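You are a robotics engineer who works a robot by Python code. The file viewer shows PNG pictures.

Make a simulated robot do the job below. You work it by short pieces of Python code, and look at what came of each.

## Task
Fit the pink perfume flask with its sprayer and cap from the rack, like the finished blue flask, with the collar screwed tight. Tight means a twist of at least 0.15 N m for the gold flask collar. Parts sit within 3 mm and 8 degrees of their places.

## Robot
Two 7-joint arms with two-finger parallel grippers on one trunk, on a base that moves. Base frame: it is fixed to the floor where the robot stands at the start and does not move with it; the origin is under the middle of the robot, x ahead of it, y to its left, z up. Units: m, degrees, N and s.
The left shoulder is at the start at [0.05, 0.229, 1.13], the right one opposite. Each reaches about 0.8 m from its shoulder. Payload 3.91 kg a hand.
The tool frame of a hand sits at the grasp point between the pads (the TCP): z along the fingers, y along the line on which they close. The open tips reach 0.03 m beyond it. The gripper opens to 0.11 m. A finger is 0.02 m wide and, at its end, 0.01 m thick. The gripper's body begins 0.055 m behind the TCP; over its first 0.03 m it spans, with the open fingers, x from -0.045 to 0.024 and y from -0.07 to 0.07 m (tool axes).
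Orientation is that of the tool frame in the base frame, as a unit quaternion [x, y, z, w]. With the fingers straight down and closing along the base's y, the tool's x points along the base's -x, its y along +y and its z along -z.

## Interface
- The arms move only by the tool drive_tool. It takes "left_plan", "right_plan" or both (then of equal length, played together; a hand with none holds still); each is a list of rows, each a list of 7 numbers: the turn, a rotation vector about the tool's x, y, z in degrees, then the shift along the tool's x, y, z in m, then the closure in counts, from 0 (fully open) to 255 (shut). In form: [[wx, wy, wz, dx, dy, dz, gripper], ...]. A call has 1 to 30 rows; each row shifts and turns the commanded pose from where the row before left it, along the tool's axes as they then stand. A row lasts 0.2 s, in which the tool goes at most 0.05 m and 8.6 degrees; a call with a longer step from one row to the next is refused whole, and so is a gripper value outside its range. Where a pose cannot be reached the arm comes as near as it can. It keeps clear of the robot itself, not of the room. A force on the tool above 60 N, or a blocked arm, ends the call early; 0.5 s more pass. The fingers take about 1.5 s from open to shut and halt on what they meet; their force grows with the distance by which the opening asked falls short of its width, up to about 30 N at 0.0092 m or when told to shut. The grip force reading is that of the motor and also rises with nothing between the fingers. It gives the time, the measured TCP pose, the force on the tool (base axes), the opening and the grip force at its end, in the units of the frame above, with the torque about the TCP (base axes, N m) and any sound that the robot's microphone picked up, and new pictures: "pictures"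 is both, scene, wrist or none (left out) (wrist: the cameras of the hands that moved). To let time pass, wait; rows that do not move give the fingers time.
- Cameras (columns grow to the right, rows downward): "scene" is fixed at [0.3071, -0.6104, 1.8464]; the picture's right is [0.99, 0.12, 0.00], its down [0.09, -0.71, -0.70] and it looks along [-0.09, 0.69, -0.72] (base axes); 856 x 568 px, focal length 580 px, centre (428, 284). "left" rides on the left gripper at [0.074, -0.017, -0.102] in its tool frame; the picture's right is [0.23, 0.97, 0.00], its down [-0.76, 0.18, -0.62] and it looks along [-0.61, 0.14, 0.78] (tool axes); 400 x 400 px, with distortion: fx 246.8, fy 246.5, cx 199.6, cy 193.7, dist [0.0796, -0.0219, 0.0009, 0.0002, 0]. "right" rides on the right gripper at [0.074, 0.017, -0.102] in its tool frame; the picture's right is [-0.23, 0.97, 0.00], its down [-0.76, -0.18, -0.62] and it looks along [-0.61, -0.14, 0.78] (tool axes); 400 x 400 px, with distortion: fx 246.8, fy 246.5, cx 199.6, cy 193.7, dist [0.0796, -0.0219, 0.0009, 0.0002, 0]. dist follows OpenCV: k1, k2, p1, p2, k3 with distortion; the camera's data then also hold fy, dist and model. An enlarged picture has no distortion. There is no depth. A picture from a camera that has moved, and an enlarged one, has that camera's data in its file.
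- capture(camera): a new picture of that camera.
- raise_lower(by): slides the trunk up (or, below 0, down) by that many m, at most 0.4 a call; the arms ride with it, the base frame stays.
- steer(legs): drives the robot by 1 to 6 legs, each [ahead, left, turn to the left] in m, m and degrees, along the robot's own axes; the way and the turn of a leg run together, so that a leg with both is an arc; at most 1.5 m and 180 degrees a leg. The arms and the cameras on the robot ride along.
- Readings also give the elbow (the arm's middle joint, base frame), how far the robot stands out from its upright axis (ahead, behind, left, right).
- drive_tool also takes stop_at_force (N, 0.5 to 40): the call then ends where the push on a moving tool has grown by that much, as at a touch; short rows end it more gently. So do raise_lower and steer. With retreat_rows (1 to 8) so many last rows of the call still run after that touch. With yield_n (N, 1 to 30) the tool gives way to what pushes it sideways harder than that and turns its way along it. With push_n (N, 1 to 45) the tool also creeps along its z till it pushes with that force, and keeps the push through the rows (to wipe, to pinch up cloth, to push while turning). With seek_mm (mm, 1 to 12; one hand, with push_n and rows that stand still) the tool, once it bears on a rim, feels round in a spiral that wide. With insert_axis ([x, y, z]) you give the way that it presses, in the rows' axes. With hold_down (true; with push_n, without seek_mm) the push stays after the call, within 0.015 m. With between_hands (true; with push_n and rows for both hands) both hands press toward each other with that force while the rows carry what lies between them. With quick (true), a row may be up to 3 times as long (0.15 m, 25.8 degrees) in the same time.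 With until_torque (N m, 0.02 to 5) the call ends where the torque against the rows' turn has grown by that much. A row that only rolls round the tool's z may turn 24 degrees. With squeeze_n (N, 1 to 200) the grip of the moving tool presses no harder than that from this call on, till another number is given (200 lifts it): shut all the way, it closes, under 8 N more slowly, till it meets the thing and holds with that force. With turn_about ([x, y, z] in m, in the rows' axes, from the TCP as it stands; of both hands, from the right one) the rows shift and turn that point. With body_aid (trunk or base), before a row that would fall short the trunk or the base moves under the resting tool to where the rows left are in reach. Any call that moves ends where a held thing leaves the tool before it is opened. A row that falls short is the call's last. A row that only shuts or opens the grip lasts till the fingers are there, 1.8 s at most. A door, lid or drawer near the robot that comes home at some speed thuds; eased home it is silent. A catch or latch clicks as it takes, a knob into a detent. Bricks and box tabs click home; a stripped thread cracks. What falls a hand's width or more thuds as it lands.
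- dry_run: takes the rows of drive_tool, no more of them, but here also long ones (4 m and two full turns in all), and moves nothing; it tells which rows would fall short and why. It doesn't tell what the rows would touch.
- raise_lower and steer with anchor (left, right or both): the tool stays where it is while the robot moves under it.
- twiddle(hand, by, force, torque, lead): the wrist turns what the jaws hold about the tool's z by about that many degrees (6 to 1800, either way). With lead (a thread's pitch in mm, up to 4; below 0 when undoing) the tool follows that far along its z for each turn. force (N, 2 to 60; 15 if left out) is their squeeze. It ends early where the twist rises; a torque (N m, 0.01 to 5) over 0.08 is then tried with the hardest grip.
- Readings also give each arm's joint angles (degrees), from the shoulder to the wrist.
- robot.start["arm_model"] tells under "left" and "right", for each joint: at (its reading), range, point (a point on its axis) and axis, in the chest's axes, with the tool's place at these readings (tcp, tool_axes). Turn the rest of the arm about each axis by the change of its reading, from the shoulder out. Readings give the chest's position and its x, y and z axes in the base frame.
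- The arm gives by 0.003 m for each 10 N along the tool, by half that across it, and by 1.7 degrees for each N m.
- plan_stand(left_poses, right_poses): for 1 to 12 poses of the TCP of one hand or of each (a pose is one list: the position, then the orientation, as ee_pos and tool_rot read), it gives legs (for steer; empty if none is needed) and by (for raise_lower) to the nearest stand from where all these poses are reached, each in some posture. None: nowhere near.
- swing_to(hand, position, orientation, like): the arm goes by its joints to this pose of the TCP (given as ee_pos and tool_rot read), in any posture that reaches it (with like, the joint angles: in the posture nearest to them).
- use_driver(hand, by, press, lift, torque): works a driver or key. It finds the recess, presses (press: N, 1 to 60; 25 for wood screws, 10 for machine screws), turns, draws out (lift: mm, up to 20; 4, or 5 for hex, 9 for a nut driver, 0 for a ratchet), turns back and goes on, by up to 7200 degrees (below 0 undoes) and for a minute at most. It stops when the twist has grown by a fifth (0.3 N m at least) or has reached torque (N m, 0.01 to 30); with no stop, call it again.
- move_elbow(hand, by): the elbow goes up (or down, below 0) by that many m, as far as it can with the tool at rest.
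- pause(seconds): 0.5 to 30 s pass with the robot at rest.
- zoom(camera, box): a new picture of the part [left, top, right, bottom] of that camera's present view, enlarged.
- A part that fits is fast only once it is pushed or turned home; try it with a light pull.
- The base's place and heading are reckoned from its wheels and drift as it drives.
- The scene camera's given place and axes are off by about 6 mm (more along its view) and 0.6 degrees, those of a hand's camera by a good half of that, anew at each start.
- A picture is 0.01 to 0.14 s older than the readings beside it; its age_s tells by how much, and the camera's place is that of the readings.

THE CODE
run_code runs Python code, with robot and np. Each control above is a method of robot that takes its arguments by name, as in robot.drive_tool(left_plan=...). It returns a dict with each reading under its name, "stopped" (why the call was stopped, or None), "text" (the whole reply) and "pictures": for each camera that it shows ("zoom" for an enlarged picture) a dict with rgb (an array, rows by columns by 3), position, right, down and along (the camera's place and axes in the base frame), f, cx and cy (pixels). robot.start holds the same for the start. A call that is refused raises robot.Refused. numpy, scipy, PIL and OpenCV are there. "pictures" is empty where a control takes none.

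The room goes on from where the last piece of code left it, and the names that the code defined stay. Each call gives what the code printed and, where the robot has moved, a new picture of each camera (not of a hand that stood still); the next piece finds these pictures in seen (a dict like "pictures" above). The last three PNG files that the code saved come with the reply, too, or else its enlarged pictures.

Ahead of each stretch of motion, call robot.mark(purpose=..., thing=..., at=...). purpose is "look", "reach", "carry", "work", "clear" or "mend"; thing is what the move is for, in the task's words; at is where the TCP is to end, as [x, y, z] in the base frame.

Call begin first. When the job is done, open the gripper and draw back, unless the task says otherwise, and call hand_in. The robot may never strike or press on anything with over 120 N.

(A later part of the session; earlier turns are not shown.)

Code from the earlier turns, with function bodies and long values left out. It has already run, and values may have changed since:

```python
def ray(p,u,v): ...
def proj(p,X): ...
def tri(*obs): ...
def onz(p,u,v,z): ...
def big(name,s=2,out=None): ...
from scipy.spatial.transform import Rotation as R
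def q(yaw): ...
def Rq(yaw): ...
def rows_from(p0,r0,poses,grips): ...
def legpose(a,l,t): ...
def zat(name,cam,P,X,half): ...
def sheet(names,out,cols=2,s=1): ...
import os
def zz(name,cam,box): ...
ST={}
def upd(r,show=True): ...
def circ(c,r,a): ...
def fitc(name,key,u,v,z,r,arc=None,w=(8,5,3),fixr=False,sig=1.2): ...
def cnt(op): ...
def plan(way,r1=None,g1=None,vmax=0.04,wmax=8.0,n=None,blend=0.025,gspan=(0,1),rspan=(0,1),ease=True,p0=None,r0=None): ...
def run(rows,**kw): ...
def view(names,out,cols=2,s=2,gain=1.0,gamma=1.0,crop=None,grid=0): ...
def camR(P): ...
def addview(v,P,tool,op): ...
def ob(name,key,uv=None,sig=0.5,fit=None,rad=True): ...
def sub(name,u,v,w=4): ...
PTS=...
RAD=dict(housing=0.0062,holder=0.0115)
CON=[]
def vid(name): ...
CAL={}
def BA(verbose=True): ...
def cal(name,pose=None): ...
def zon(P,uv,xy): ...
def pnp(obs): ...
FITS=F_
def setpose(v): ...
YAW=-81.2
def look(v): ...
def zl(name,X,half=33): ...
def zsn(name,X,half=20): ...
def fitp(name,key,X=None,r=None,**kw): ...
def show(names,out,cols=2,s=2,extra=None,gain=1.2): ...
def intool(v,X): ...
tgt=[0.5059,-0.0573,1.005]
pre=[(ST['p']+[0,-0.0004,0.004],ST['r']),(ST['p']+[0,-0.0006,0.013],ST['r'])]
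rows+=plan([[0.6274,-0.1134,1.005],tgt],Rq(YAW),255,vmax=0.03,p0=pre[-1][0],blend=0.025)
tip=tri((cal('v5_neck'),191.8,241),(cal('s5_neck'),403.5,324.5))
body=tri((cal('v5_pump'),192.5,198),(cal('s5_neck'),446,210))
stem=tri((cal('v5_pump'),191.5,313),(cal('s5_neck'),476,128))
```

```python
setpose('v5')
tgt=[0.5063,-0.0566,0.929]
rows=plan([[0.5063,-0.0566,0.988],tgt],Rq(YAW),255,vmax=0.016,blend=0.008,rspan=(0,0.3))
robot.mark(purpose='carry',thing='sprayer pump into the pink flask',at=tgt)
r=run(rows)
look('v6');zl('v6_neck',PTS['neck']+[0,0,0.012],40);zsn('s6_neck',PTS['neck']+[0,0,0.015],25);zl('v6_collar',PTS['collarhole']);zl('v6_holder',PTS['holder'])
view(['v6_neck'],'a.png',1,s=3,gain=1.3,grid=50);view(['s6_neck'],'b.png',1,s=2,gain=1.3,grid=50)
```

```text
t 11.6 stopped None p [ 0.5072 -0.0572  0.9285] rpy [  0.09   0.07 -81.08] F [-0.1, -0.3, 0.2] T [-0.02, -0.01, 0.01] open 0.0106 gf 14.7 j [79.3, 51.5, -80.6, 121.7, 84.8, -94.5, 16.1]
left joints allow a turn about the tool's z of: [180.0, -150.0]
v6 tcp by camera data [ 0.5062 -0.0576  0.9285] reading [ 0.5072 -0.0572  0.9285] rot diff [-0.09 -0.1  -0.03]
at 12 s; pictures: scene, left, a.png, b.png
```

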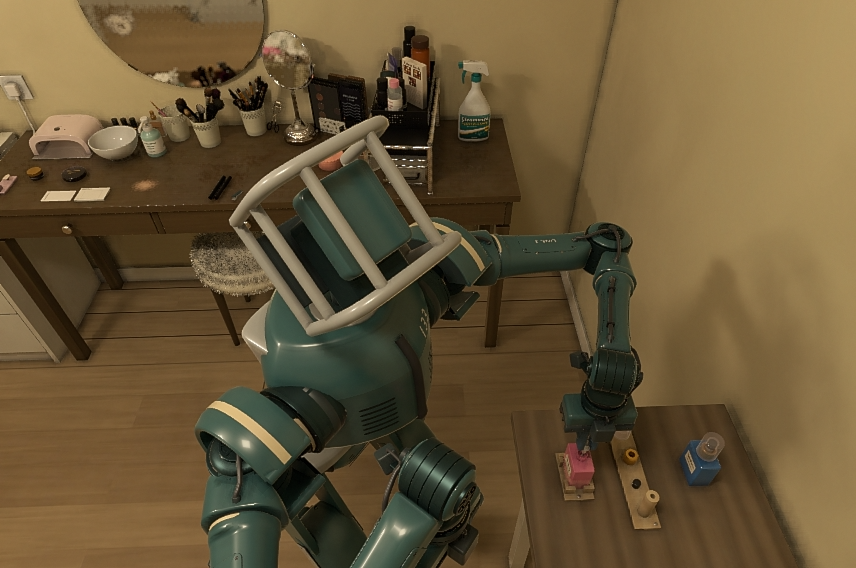

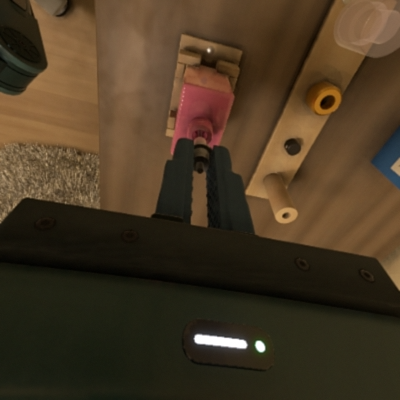

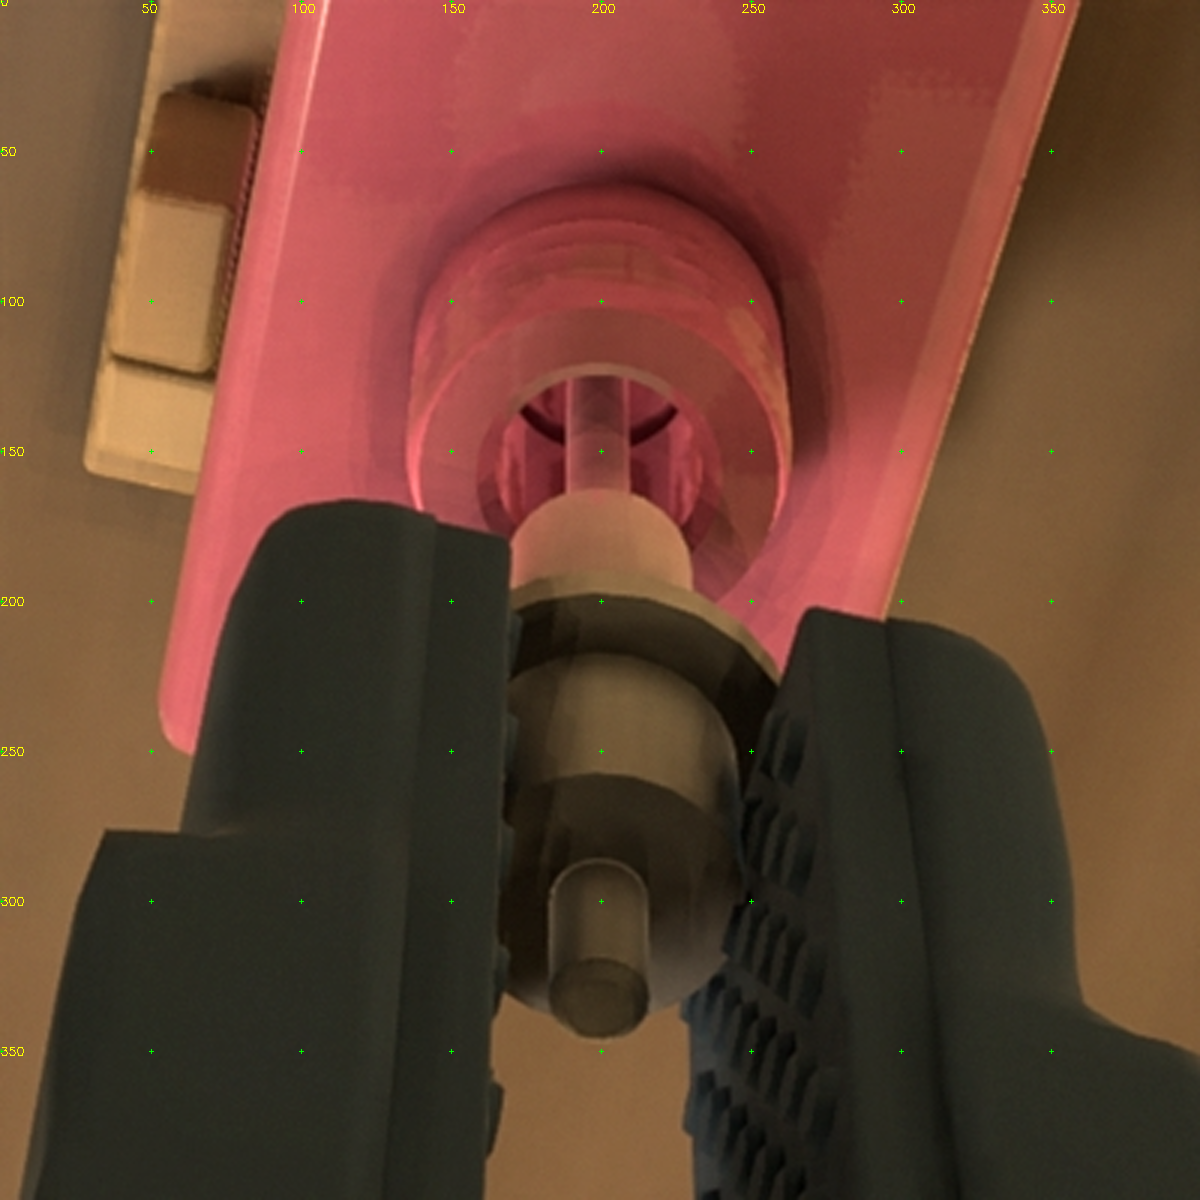

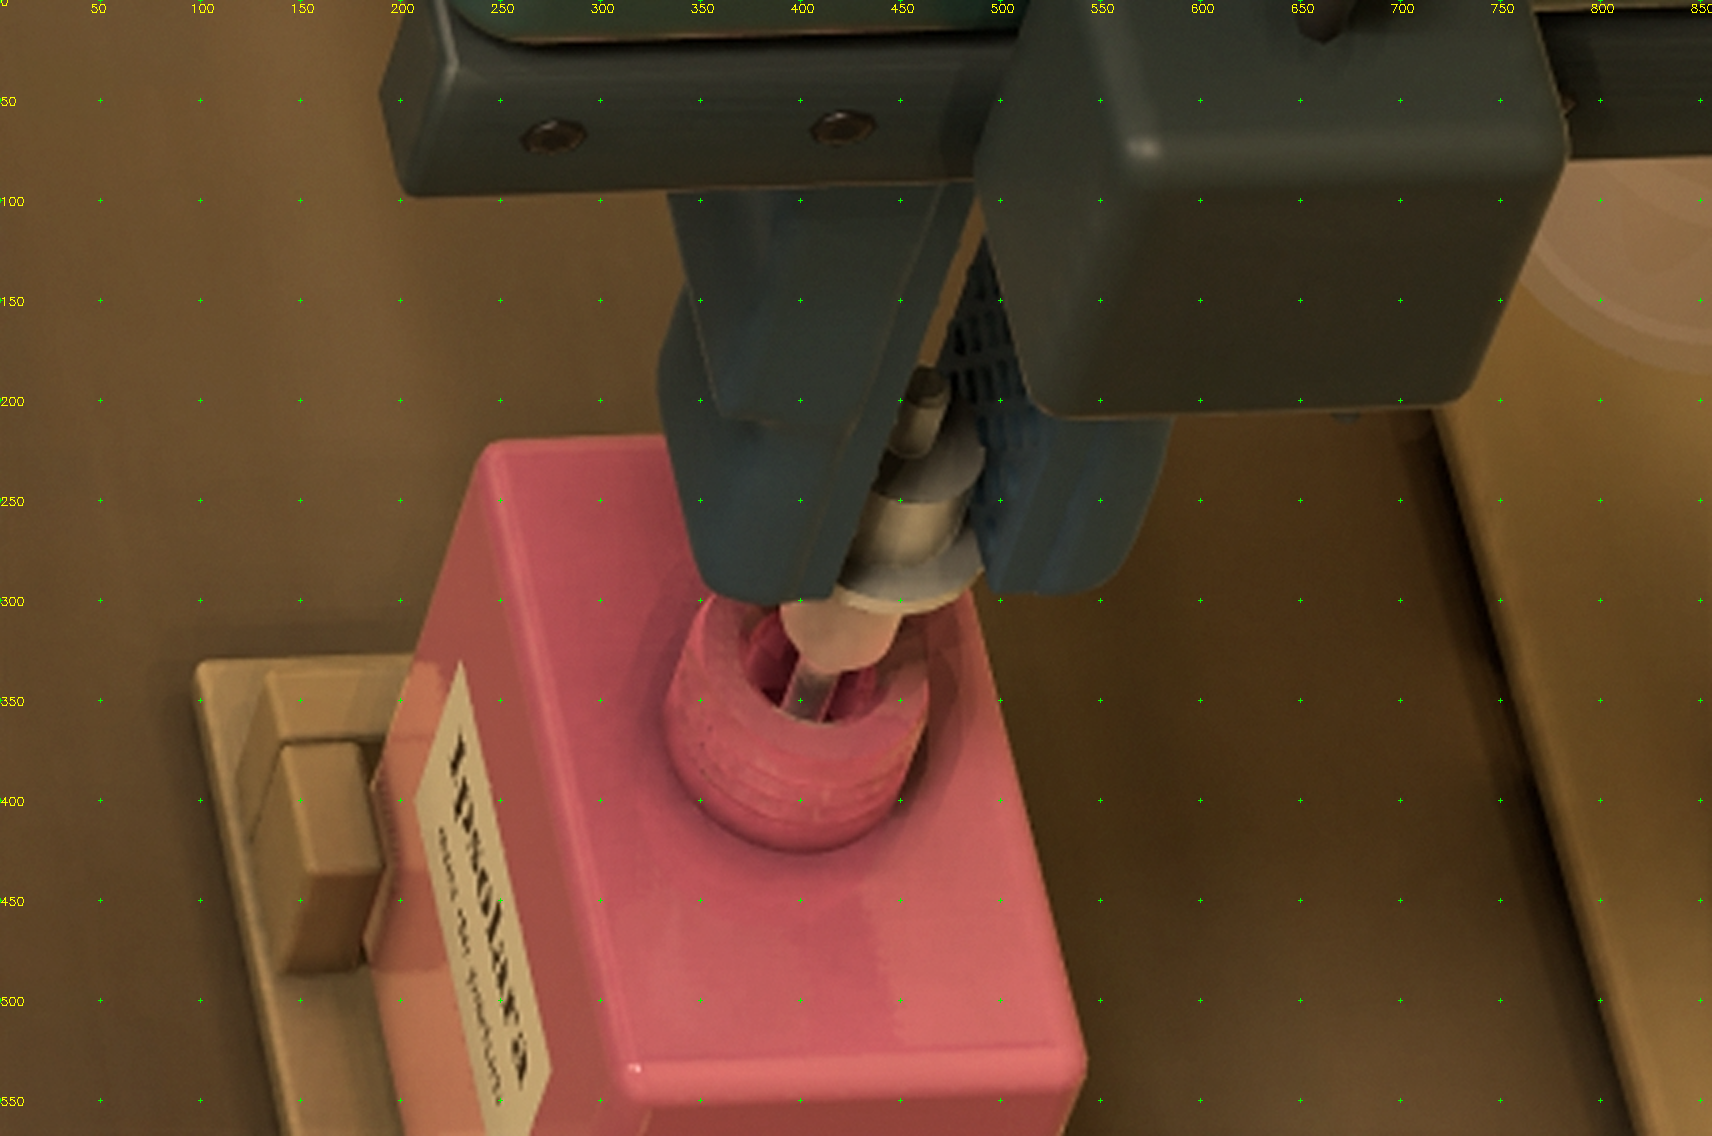

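```python
fitp('v6_neck','neck',arc=(0,90),w=(6,3));fitp('v6_collar','collarhole',w=(8,4,3));fitp('v6_holder','holder',w=(8,4,3))
ob('v6_neck','neck',sig=0.8);ob('v6_collar','collarhole');ob('v6_holder','holder',sig=0.8)
ob('s6_neck','F-+',(494,297),1.5);ob('s6_neck','F--',(415,299),1.5)
def quiet(f,*a):
    import io,contextlib
    b=io.StringIO()
    with contextlib.redirect_stdout(b): f(*a)
    return b.getvalue().split('\n')
def ba(*keys):
    for l in quiet(BA,False):
        if l.startswith(('cost',)+tuple(k+' ' for k in keys)) or '_' in l.split(' ')[0]: print(l)
ba('v6','neck')
p,rr=CAL['T']['v6'];B=p+rr.apply([-0.0005,0.0001,0.0506]);print('body end',B,'offset from neck',B-PTS['neck'])
fitp('v6_neck','body',X=B,r=0.0042,arc=(0,70),w=(5,3),fixr=True);fitp('s6_neck','body',X=B,r=0.0042,arc=(0,80),w=(5,3),fixr=True)
b2=tri((cal('v6_neck'),*FITS['v6_neck','body']['uv']),(cal('s6_neck'),*FITS['s6_neck','body']['uv']));print(b2,b2[0]-PTS['neck'])
for f in('a.png','b.png'):os.remove(f)
```

```text
v6_neck neck uv [197.4 161.1] c [ 0.5063 -0.0574  0.8704] d 18.10mm med res 0.34 56 60
v6_collar collarhole uv [203.8 201.5] c [ 0.6139 -0.0112  0.804 ] d 13.14mm med res 0.00 120 120
v6_holder holder uv [203.5 202.9] c [ 0.6273 -0.1141  0.8488] d 22.05mm med res 0.01 119 120
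cost 29.7 n 230 87
v6 [ 0.5067 -0.0573  0.9283] [  0.15   0.01 -81.1 ]
neck [ 0.5063 -0.0572  0.8706] sd mm [0.35 0.34 0.42] d 17.69
body end [ 0.507  -0.0577  0.8777] offset from neck [ 0.0007 -0.0006  0.0072]
v6_neck body uv [198.9 189.4] c [ 0.5069 -0.058   0.8777] d 8.40mm med res 0.35 46 47
s6_neck body uv [417.6 310.7] c [ 0.5068 -0.0579  0.8777] d 8.40mm med res 0.37 44 54
(array([ 0.5068, -0.0579,  0.8778]), [0.0, 0.0]) [ 0.0005 -0.0008  0.0072]
at 12 s; pictures: none, as the robot has not moved
```

```python
setpose('v6');p=ST['p']+[-0.0006,0.0007,0]
poses=[([p[0],p[1],z],Rq(YAW)) for z in(0.9255,0.921,0.916,0.911,0.907,0.9045,0.903,0.902,0.901)]
robot.mark(purpose='carry',thing='sprayer pump into the pink flask',at=[p[0],p[1],0.9028])
r=run(rows_from(ST['p'],ST['r'],poses,[255]*len(poses)),stop_at_force=3)
look('v7');zl('v7_neck',PTS['neck']+[0,0,0.003],40);zsn('s7_neck',PTS['neck']+[0,0,0.005],25);zl('v7_collar',PTS['collarhole']);zl('v7_holder',PTS['holder'])
view(['v7_neck'],'a.png',1,s=2,gain=1.3,grid=50);view(['s7_neck'],'b.png',1,s=1,gain=1.3)
```

```text
t 14.0 stopped stopped in row 9 (left hand): the force on the tool changed by as much as was asked; the commanded pose now lies on the row's line, as far along as the tool got p [ 0.5058 -0.0572  0.9036] rpy [ -0.31   0.19 -81.08] F [-1.0, -0.3, 0.1] T [-0.01, 0.0, 0.01] open 0.0106 gf 15.1 j [76.4, 51.7, -82.1, 121.2, 81.7, -91.9, 15.4]
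left joints allow a turn about the tool's z of: [180.0, -160.0]
stopped in row 9 (left hand): the force on the tool changed by as much as was asked; the commanded pose now lies on the row's line, as far along as the tool got
v7 tcp by camera data [ 0.5062 -0.0566  0.9035] reading [ 0.5058 -0.0572  0.9036] rot diff [-0.13  0.   -0.01]
at 14 s; pictures: scene, left, a.png, b.png
```

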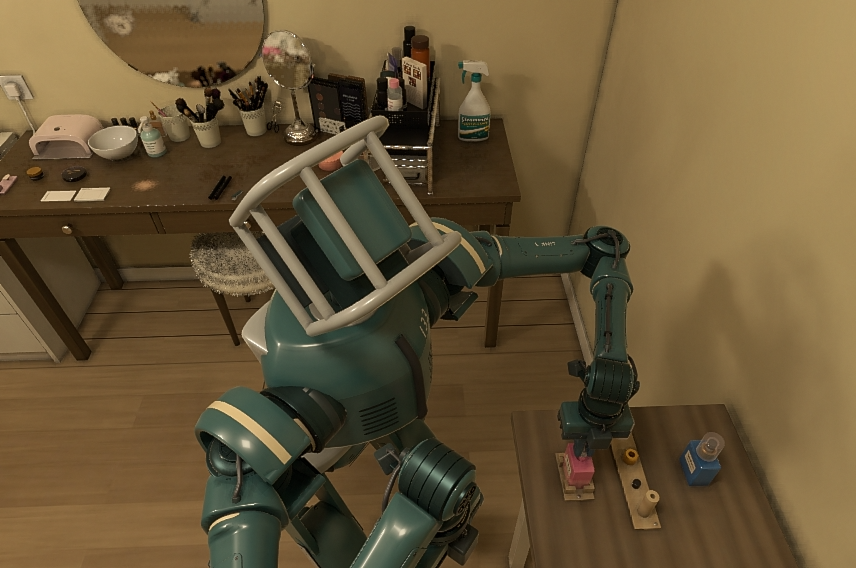

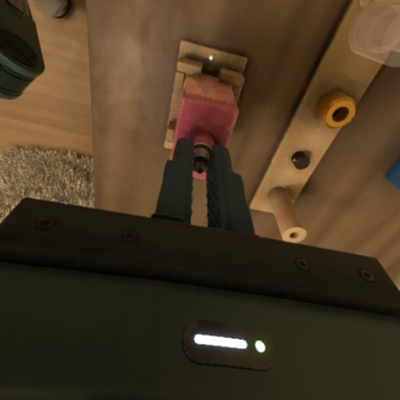

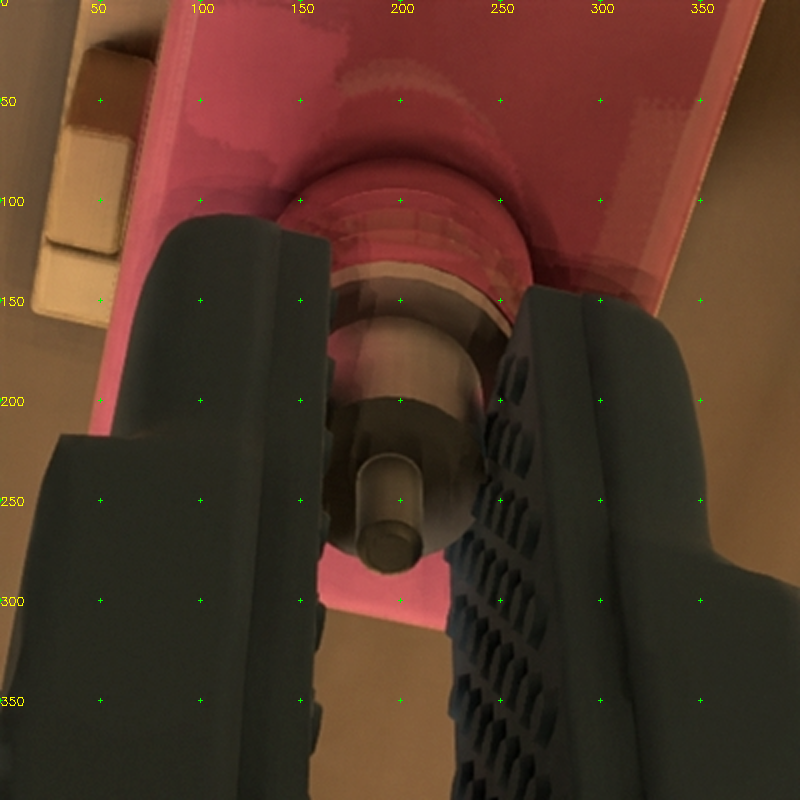

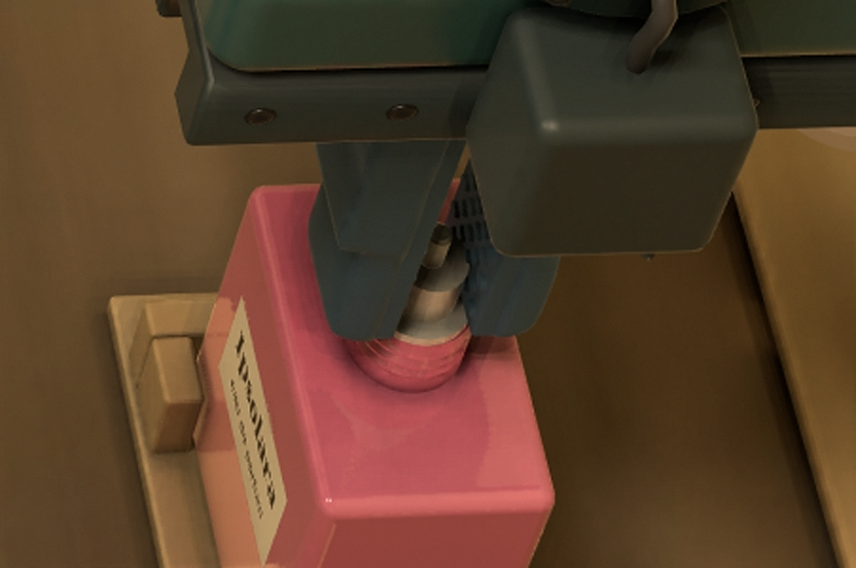

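```python
fitp('v7_collar','collarhole',w=(8,4,3));fitp('v7_holder','holder',w=(8,4,3));ob('v7_collar','collarhole');ob('v7_holder','holder',sig=0.8)
ob('s7_neck','F-+',(470,333),2);ob('s7_neck','F--',(391,336),2)
ba('v7','collarhole');setpose('v7')
robot.mark(purpose='clear',thing='sprayer pump',at=[0.506,-0.057,0.92])
p=ST['p'].copy()
rows=[[0,0,0,0,0,0,cnt(0.024)],[0,0,0,0,0,0,cnt(0.03)]]
r=run(rows[:1])
```

```text
v7_collar collarhole uv [198.3 201.5] c [ 0.6137 -0.0117  0.8041] d 13.15mm med res 0.02 120 120
v7_holder holder uv [196.7 201.5] c [ 0.627  -0.1146  0.8489] d 22.04mm med res 0.02 103 120
cost 31.3 n 252 93
v7 [ 0.506  -0.0564  0.9036] [ -0.34   0.1  -81.06]
collarhole [ 0.6138 -0.0112  0.8039] sd mm [0.4  0.39 0.64] d 13.16
t 14.6 stopped None p [ 0.5076 -0.0566  0.9039] rpy [ -0.32   0.03 -81.08] F [-0.4, 1.1, 0.2] T [0.02, -0.01, 0.0] open 0.0238 gf 0.0 j [76.3, 51.7, -82.0, 121.1, 81.7, -91.9, 15.3]
left joints allow a turn about the tool's z of: [180.0, -160.0]
at 15 s; pictures: scene, left
```

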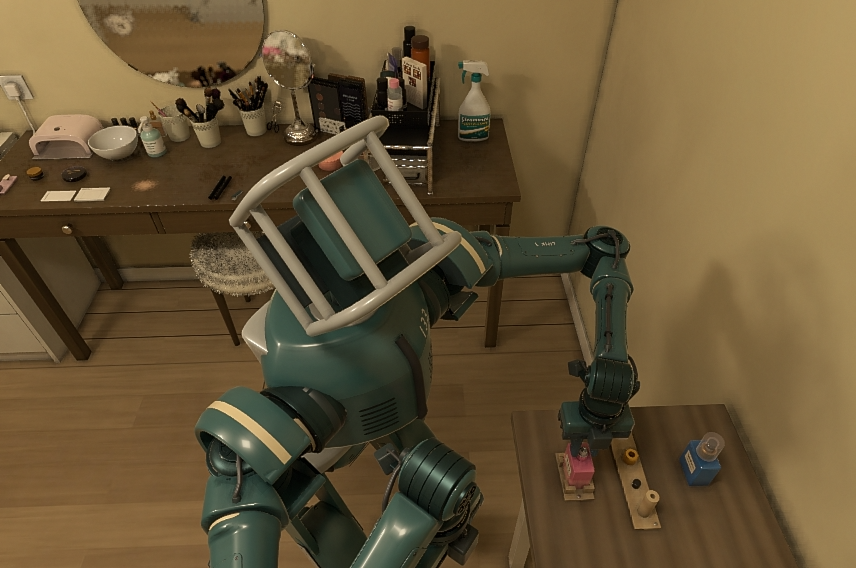

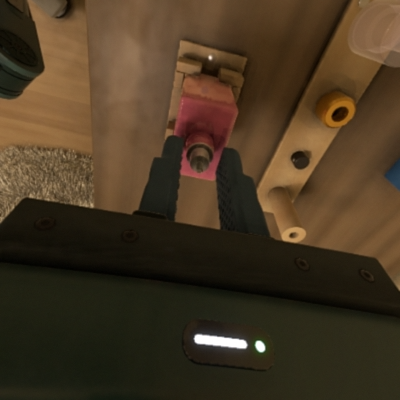

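```python
look('v8');zl('v8_neck',PTS['neck']+[0,0,0.003],40)
ST['p']=np.array([0.5063,-0.0565,0.9036]);ST['r']=CAL['T']['v7'][1]
C=PTS['collarhole'];tgt=[C[0],C[1],0.842]
rows=plan([[0.5063,-0.0565,0.945],[C[0],C[1],0.93],tgt],Rq(YAW),cnt(0.044),vmax=0.035,blend=0.02,gspan=(0.1,0.7))
print(len(rows),robot.dry_run(left_plan=rows)['text'])
robot.mark(purpose='reach',thing='gold collar in the rack',at=tgt)
r=run(rows)
look('v9');zl('v9_collar',PTS['collarhole'],55);zl('v9_btn',PTS['btn']);zl('v9_cap',[0.6028,0.046,0.82],50);zsn('s9_collar',PTS['collarhole']+[0,0,0.005],25);zsn('s9_neck',PTS['neck']+[0,0,0.005],20)
view(['v9_collar','v8_neck'],'a.png',2,s=2,gain=1.3,grid=50);view(['s9_collar','s9_neck'],'b.png',2,s=1,gain=1.3,grid=50)
```

```text
v8 tcp by camera data [ 0.5067 -0.0565  0.9035] reading [ 0.5076 -0.0566  0.9039] rot diff [0.03 0.03 0.01]
9 every row is in reach
t 17.0 stopped None p [ 0.6141 -0.0129  0.8421] rpy [  0.17   0.15 -81.49] F [0.5, -0.5, 0.4] T [0.04, 0.02, 0.0] open 0.0437 gf 0.0 j [70.6, 55.6, -83.2, 101.1, 77.4, -83.1, -8.2]
left joints allow a turn about the tool's z of: [160.0, -180.0]
v9 tcp by camera data [ 0.614  -0.0133  0.8408] reading [ 0.6141 -0.0129  0.8421] rot diff [-0.05  0.05 -0.07]
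at 17 s; pictures: scene, left, a.png, b.png
```

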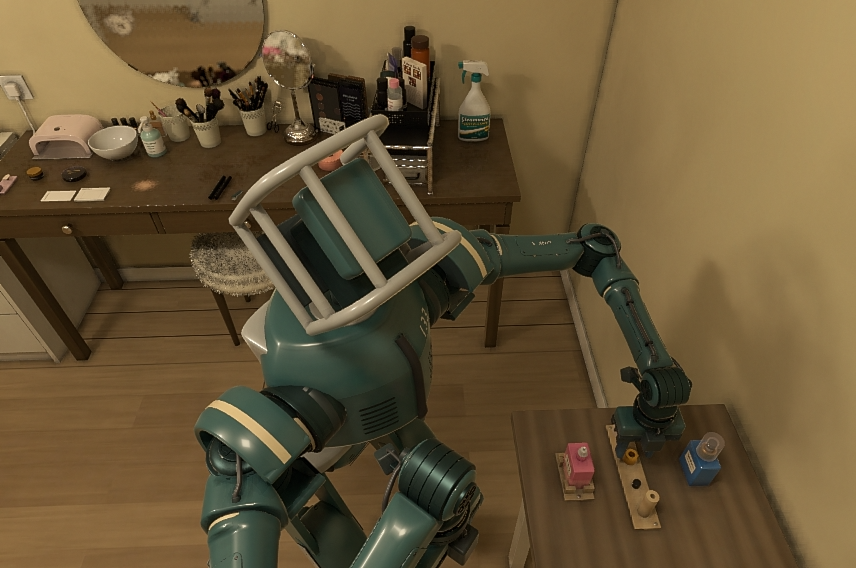

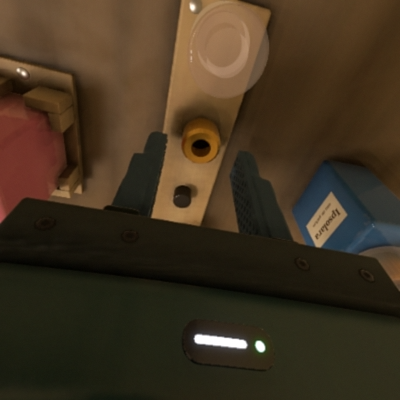

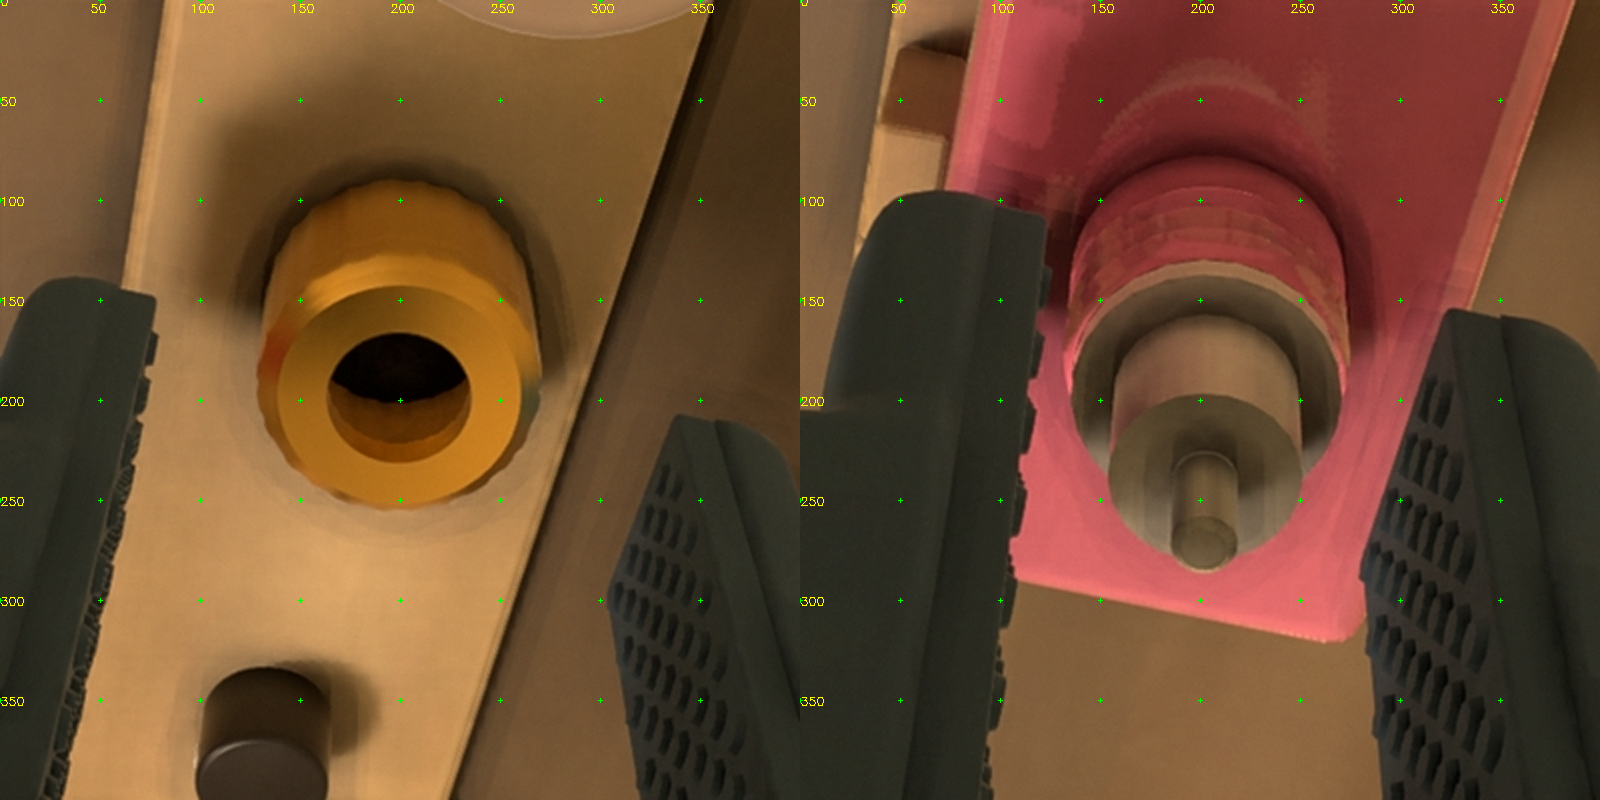

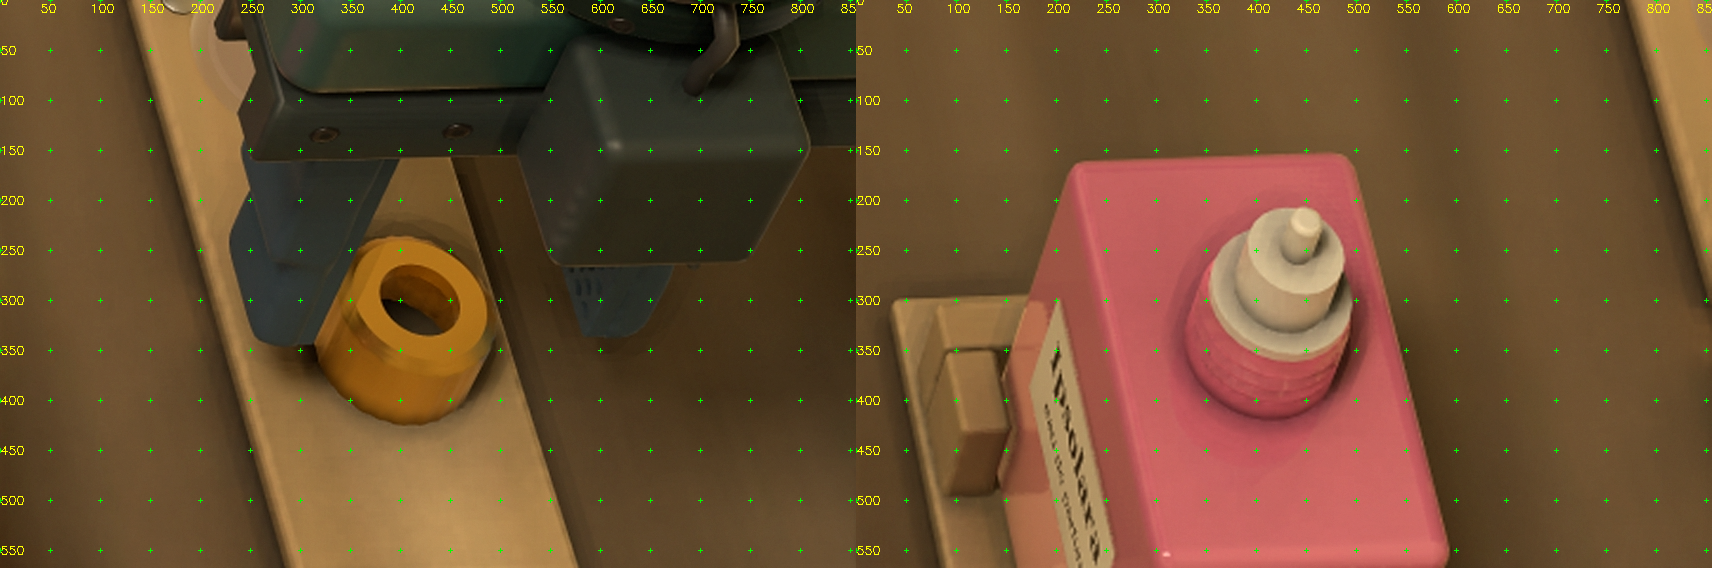

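```python
PTS['housing2']=PTS['neck']+[0,0,0.0118];RAD['housing2']=0.006
PTS['captop']=np.array([0.6028,0.046,0.8275]);RAD['captop']=0.0175
fitp('v9_collar','collarhole',w=(6,3));fitp('v9_btn','btn',r=0.0075,arc=(180,100),w=(8,4,3));fitp('v9_cap','captop',arc=(180,110),w=(10,5,3));fitp('v5_cap','captop',arc=(180,80),w=(8,4,3))
fitp('s9_neck','housing2',arc=[(0,100),(140,15),(220,15)],w=(6,3));fitp('v8_neck','housing2',arc=(0,150),w=(6,3))
ob('v9_collar','collarhole');ob('v9_btn','btn',sig=1.2,rad=False);ob('v9_cap','captop',sig=0.8);ob('v5_cap','captop',sig=0.8);ob('s_cap','captop',sig=0.8);ob('s9_neck','housing2');ob('v8_neck','housing2')
ob('v9_collar','F+-',(78,148),1.2);ob('v9_collar','F++',(338.5,207),1.2);ob('v9_collar','F-+',(303.5,298),2)
ob('s9_collar','F-+',(583,337),2);ob('s9_collar','F--',(315,343),2)
ba('v8','v9','collarhole','housing2','neck','captop','btn')
print('collar top in tool',intool('v9',PTS['collarhole']))
a=np.radians(np.arange(0,360,6.));C=PTS['collarhole'];N=PTS['neck']
ex={'v9_collar':np.concatenate([proj(cal('v9_collar'),circ([C[0],C[1],z],r,a)) for z,r in((0.7843,0.013),(0.8015,0.013),(0.7995,0.0066))]),
    'v8_neck':np.concatenate([proj(cal('v8_neck'),circ([N[0],N[1],z],r,a)) for z,r in((0.8556,0.0097),(0.8721,0.0088))])}
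show(['v9_collar','v8_neck','v9_cap','v9_btn'],'a.png',extra=ex);os.remove('b.png')
```

```text
v9_collar collarhole uv [199.1 199.4] c [ 0.6139 -0.0116  0.8039] d 13.09mm med res 0.02 120 120
v9_btn btn uv [199.4 202.1] c [ 0.6193 -0.0648  0.7972] d 14.81mm med res 0.23 67 67
v9_cap captop uv [204.9 214.1] c [0.603  0.0453 0.8275] d 35.28mm med res 0.03 72 74
v5_cap captop uv [218.5 111. ] c [0.6032 0.0459 0.8275] d 35.15mm med res 0.03 51 54
s9_neck housing2 uv [439.6 250.4] c [ 0.5064 -0.0572  0.8823] d 11.98mm med res 0.22 87 87
v8_neck housing2 uv [202.  239.1] c [ 0.5069 -0.0576  0.8823] d 11.94mm med res 0.13 95 100
cost 34.8 n 306 113
v8 [ 0.5068 -0.0565  0.9037] [ -0.34   0.04 -81.07]
v9 [ 0.614  -0.0129  0.8415] [  0.14   0.13 -81.52]
btn [ 0.6192 -0.0645  0.7974] sd mm [0.32 0.34 0.46] 
neck [ 0.5064 -0.0574  0.8705] sd mm [0.26 0.27 0.35] d 17.69
collarhole [ 0.6138 -0.0113  0.8041] sd mm [0.31 0.33 0.46] d 13.14
housing2 [ 0.5065 -0.0574  0.8825] sd mm [0.29 0.37 0.64] d 11.94
captop [0.6027 0.0457 0.8288] sd mm [0.33 0.35 0.54] d 34.96
s9_collar F-- [-2.5  0.1] None
collar top in tool [ 0.0015 -0.      0.0374]
at 17 s; pictures: a.png
```

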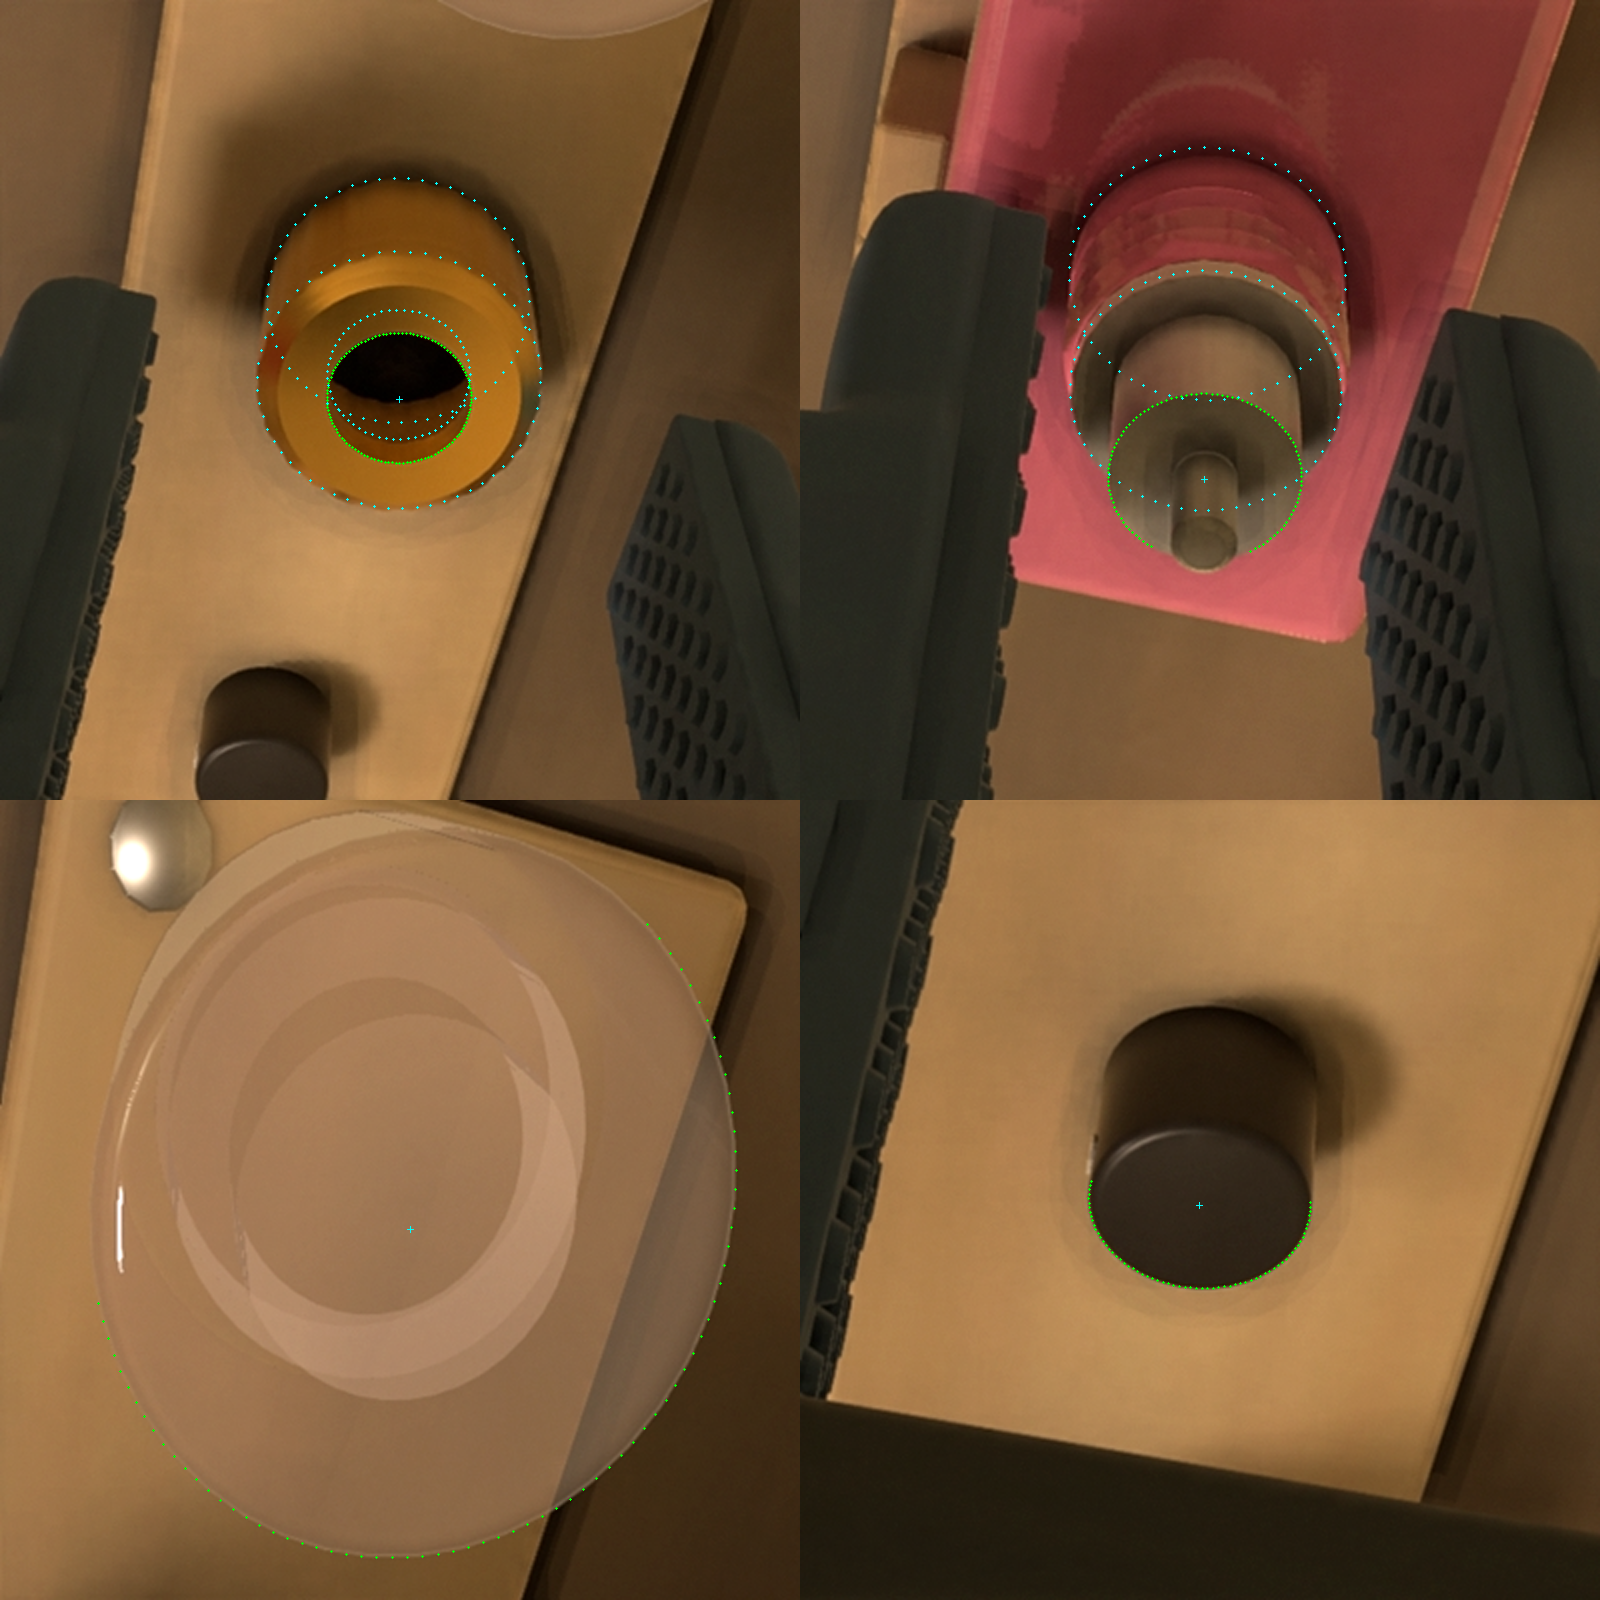

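```python
setpose('v9');C=PTS['collarhole'];tgt=[C[0],C[1],0.8198]
rows=plan([[C[0],C[1],0.832],tgt],Rq(YAW),cnt(0.036),n=4,blend=0.005)
robot.mark(purpose='reach',thing='gold collar in the rack',at=tgt)
r=run(rows)
look('v10');zl('v10_collar',PTS['collarhole'],55);zl('v10_cap',PTS['captop'],55);zsn('s10_collar',PTS['collarhole']+[0,0,0.005],25)
fitp('v10_collar','collarhole',w=(8,4,3));fitp('v10_cap','captop',arc=(180,110),w=(10,5,3));ob('v10_collar','collarhole');ob('v10_cap','captop',sig=0.8)
ba('v10','collarhole');print('collar top in tool',intool('v10',PTS['collarhole']))
view(['v10_collar'],'a.png',1,s=2,gain=1.3,grid=50);view(['s10_collar'],'b.png',1,s=1,gain=1.3,grid=50)
```

```text
t 18.2 stopped None p [ 0.6133 -0.0112  0.8207] rpy [  0.01   0.16 -81.08] F [-0.3, 0.9, -0.3] T [-0.01, -0.01, -0.04] open 0.0356 gf 0.0 j [68.3, 55.2, -83.9, 99.9, 75.7, -80.7, -8.1]
left joints allow a turn about the tool's z of: [160.0, -180.0]
v10 tcp by camera data [ 0.6126 -0.0101  0.8216] reading [ 0.6133 -0.0112  0.8207] rot diff [-0.13 -0.04  0.13]
v10_collar collarhole uv [196.7 200.7] c [ 0.6134 -0.0119  0.8041] d 13.18mm med res 0.02 120 120
v10_cap captop uv [195.5 197.1] c [0.6023 0.0454 0.8288] d 35.12mm med res 0.03 74 74
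cost 36.8 n 324 119
v10 [ 0.6134 -0.0105  0.8208] [  0.03   0.11 -81.  ]
collarhole [ 0.6137 -0.0113  0.8043] sd mm [0.28 0.29 0.41] d 13.12
s9_collar F-- [-2.5  0.1] None
collar top in tool [-0.0009  0.0002  0.0165]
at 18 s; pictures: scene, left, a.png, b.png
```

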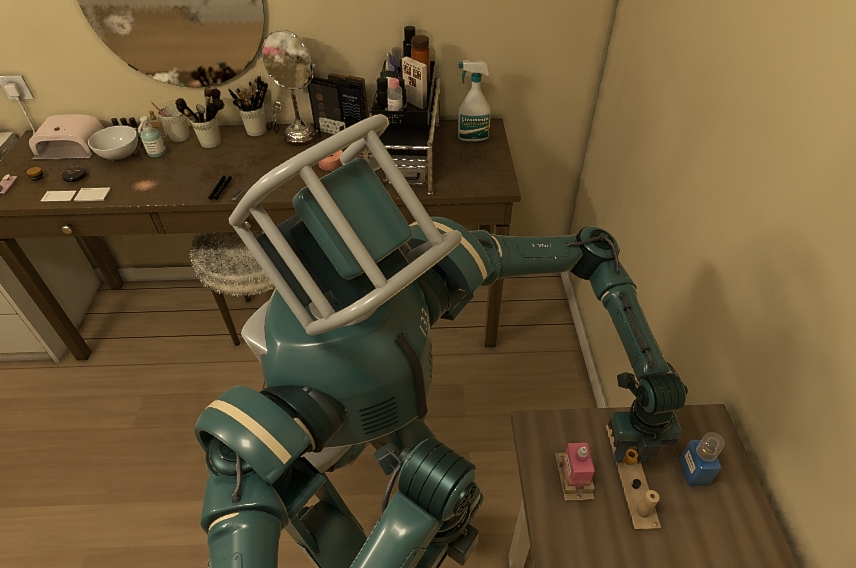

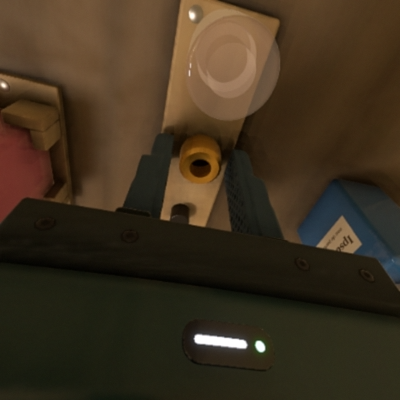

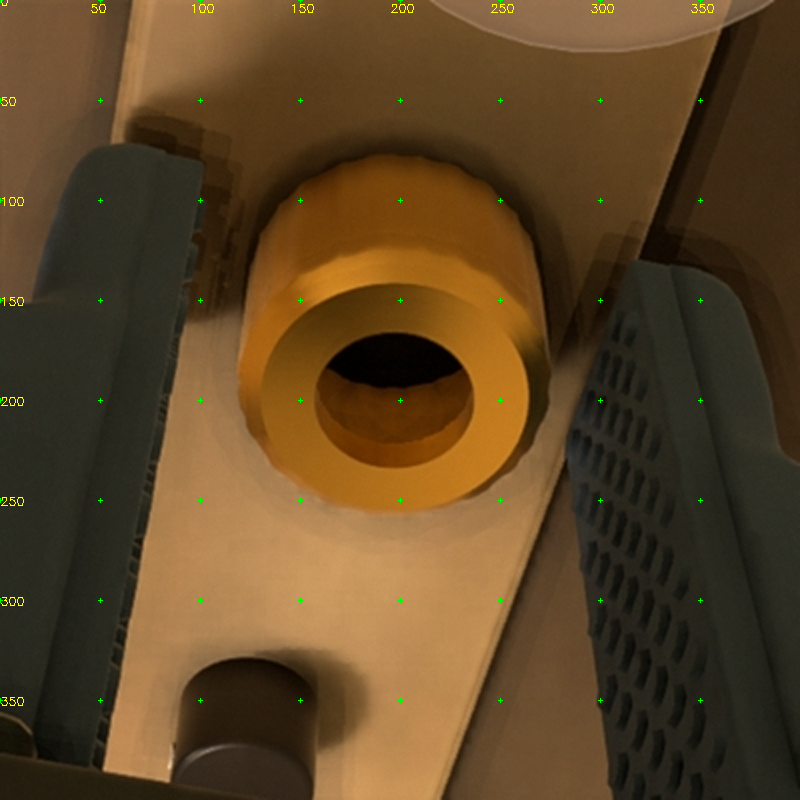

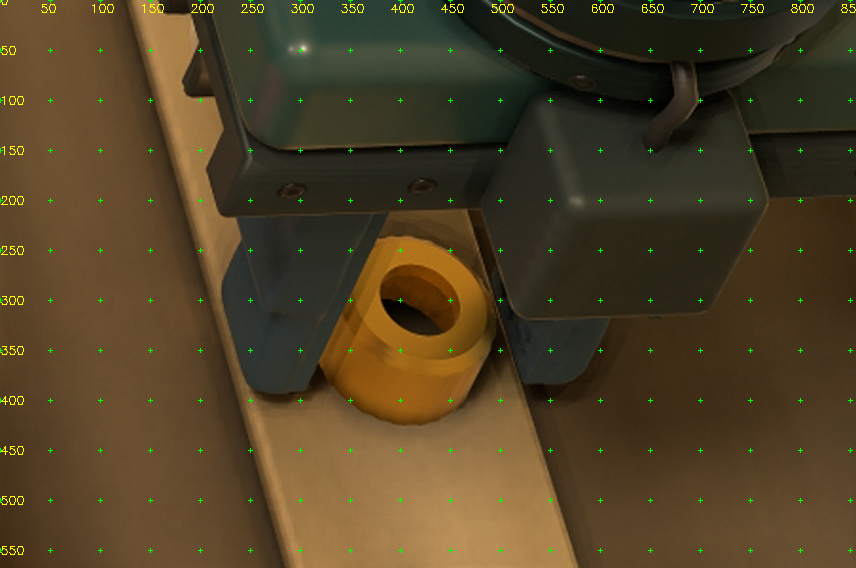

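```python
robot.mark(purpose='reach',thing='gold collar in the rack',at=[0.6137,-0.0113,0.820])
r=run([[0,0,0,-0.0008,0.0002,0.0008,cnt(0.032)],[0,0,0,0,0,0,255]],squeeze_n=30)
look('v11');zl('v11_collar',PTS['collarhole'],55);zl('v11_cap',PTS['captop'],55);zsn('s11_collar',PTS['collarhole']+[0,0,0.005],25)
PTS['@collar']=np.array([0,0,0.016]);RAD['@collar']=0.0066
CON.append(lambda X:[(X['@collar'][2]-0.0158)/0.001])
fitp('v11_collar','@collar',X=PTS['collarhole'],w=(8,4,3));fitp('v11_cap','captop',arc=(180,110),w=(10,5,3));fitp('s11_collar','@collar',X=PTS['collarhole'],w=(8,4,3))
ob('v11_collar','@collar');ob('s11_collar','@collar');ob('v11_cap','captop',sig=0.8)
ba('v11','@collar')
show(['v11_collar'],'a.png',1);show(['s11_collar'],'b.png',1,s=1)
```

```text
t 18.8 stopped None p [ 0.6137 -0.0114  0.8202] rpy [ -0.04  -0.48 -81.08] F [0.4, 0.1, 0.4] T [-0.03, -0.02, 0.0] open 0.0248 gf 29.8 j [68.1, 55.4, -83.8, 99.9, 75.7, -80.1, -8.2]
left joints allow a turn about the tool's z of: [160.0, -180.0]
v11 tcp by camera data [ 0.6138 -0.0123  0.8195] reading [ 0.6137 -0.0114  0.8202] rot diff [ 0.   -0.07  0.09]
v11_collar @collar uv [196.9 201.6] c [ 0.6137 -0.0119  0.8043] d 13.11mm med res 0.02 120 120
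v11_cap captop uv [201.2 203.5] c [0.6031 0.0451 0.8289] d 34.86mm med res 0.24 73 74
s11_collar @collar uv [417.1 299.6] c [ 0.6134 -0.0114  0.8043] d 13.14mm med res 0.06 99 120
cost 38.2 n 346 129
v11 [ 0.6134 -0.0115  0.8199] [  0.01  -0.49 -81.  ]
@collar [ 0.     -0.      0.0156] sd mm [0.19 0.11 0.32] d 13.13
s9_collar F-- [-2.5  0.1] None
at 19 s; pictures: scene, left, a.png, b.png
```

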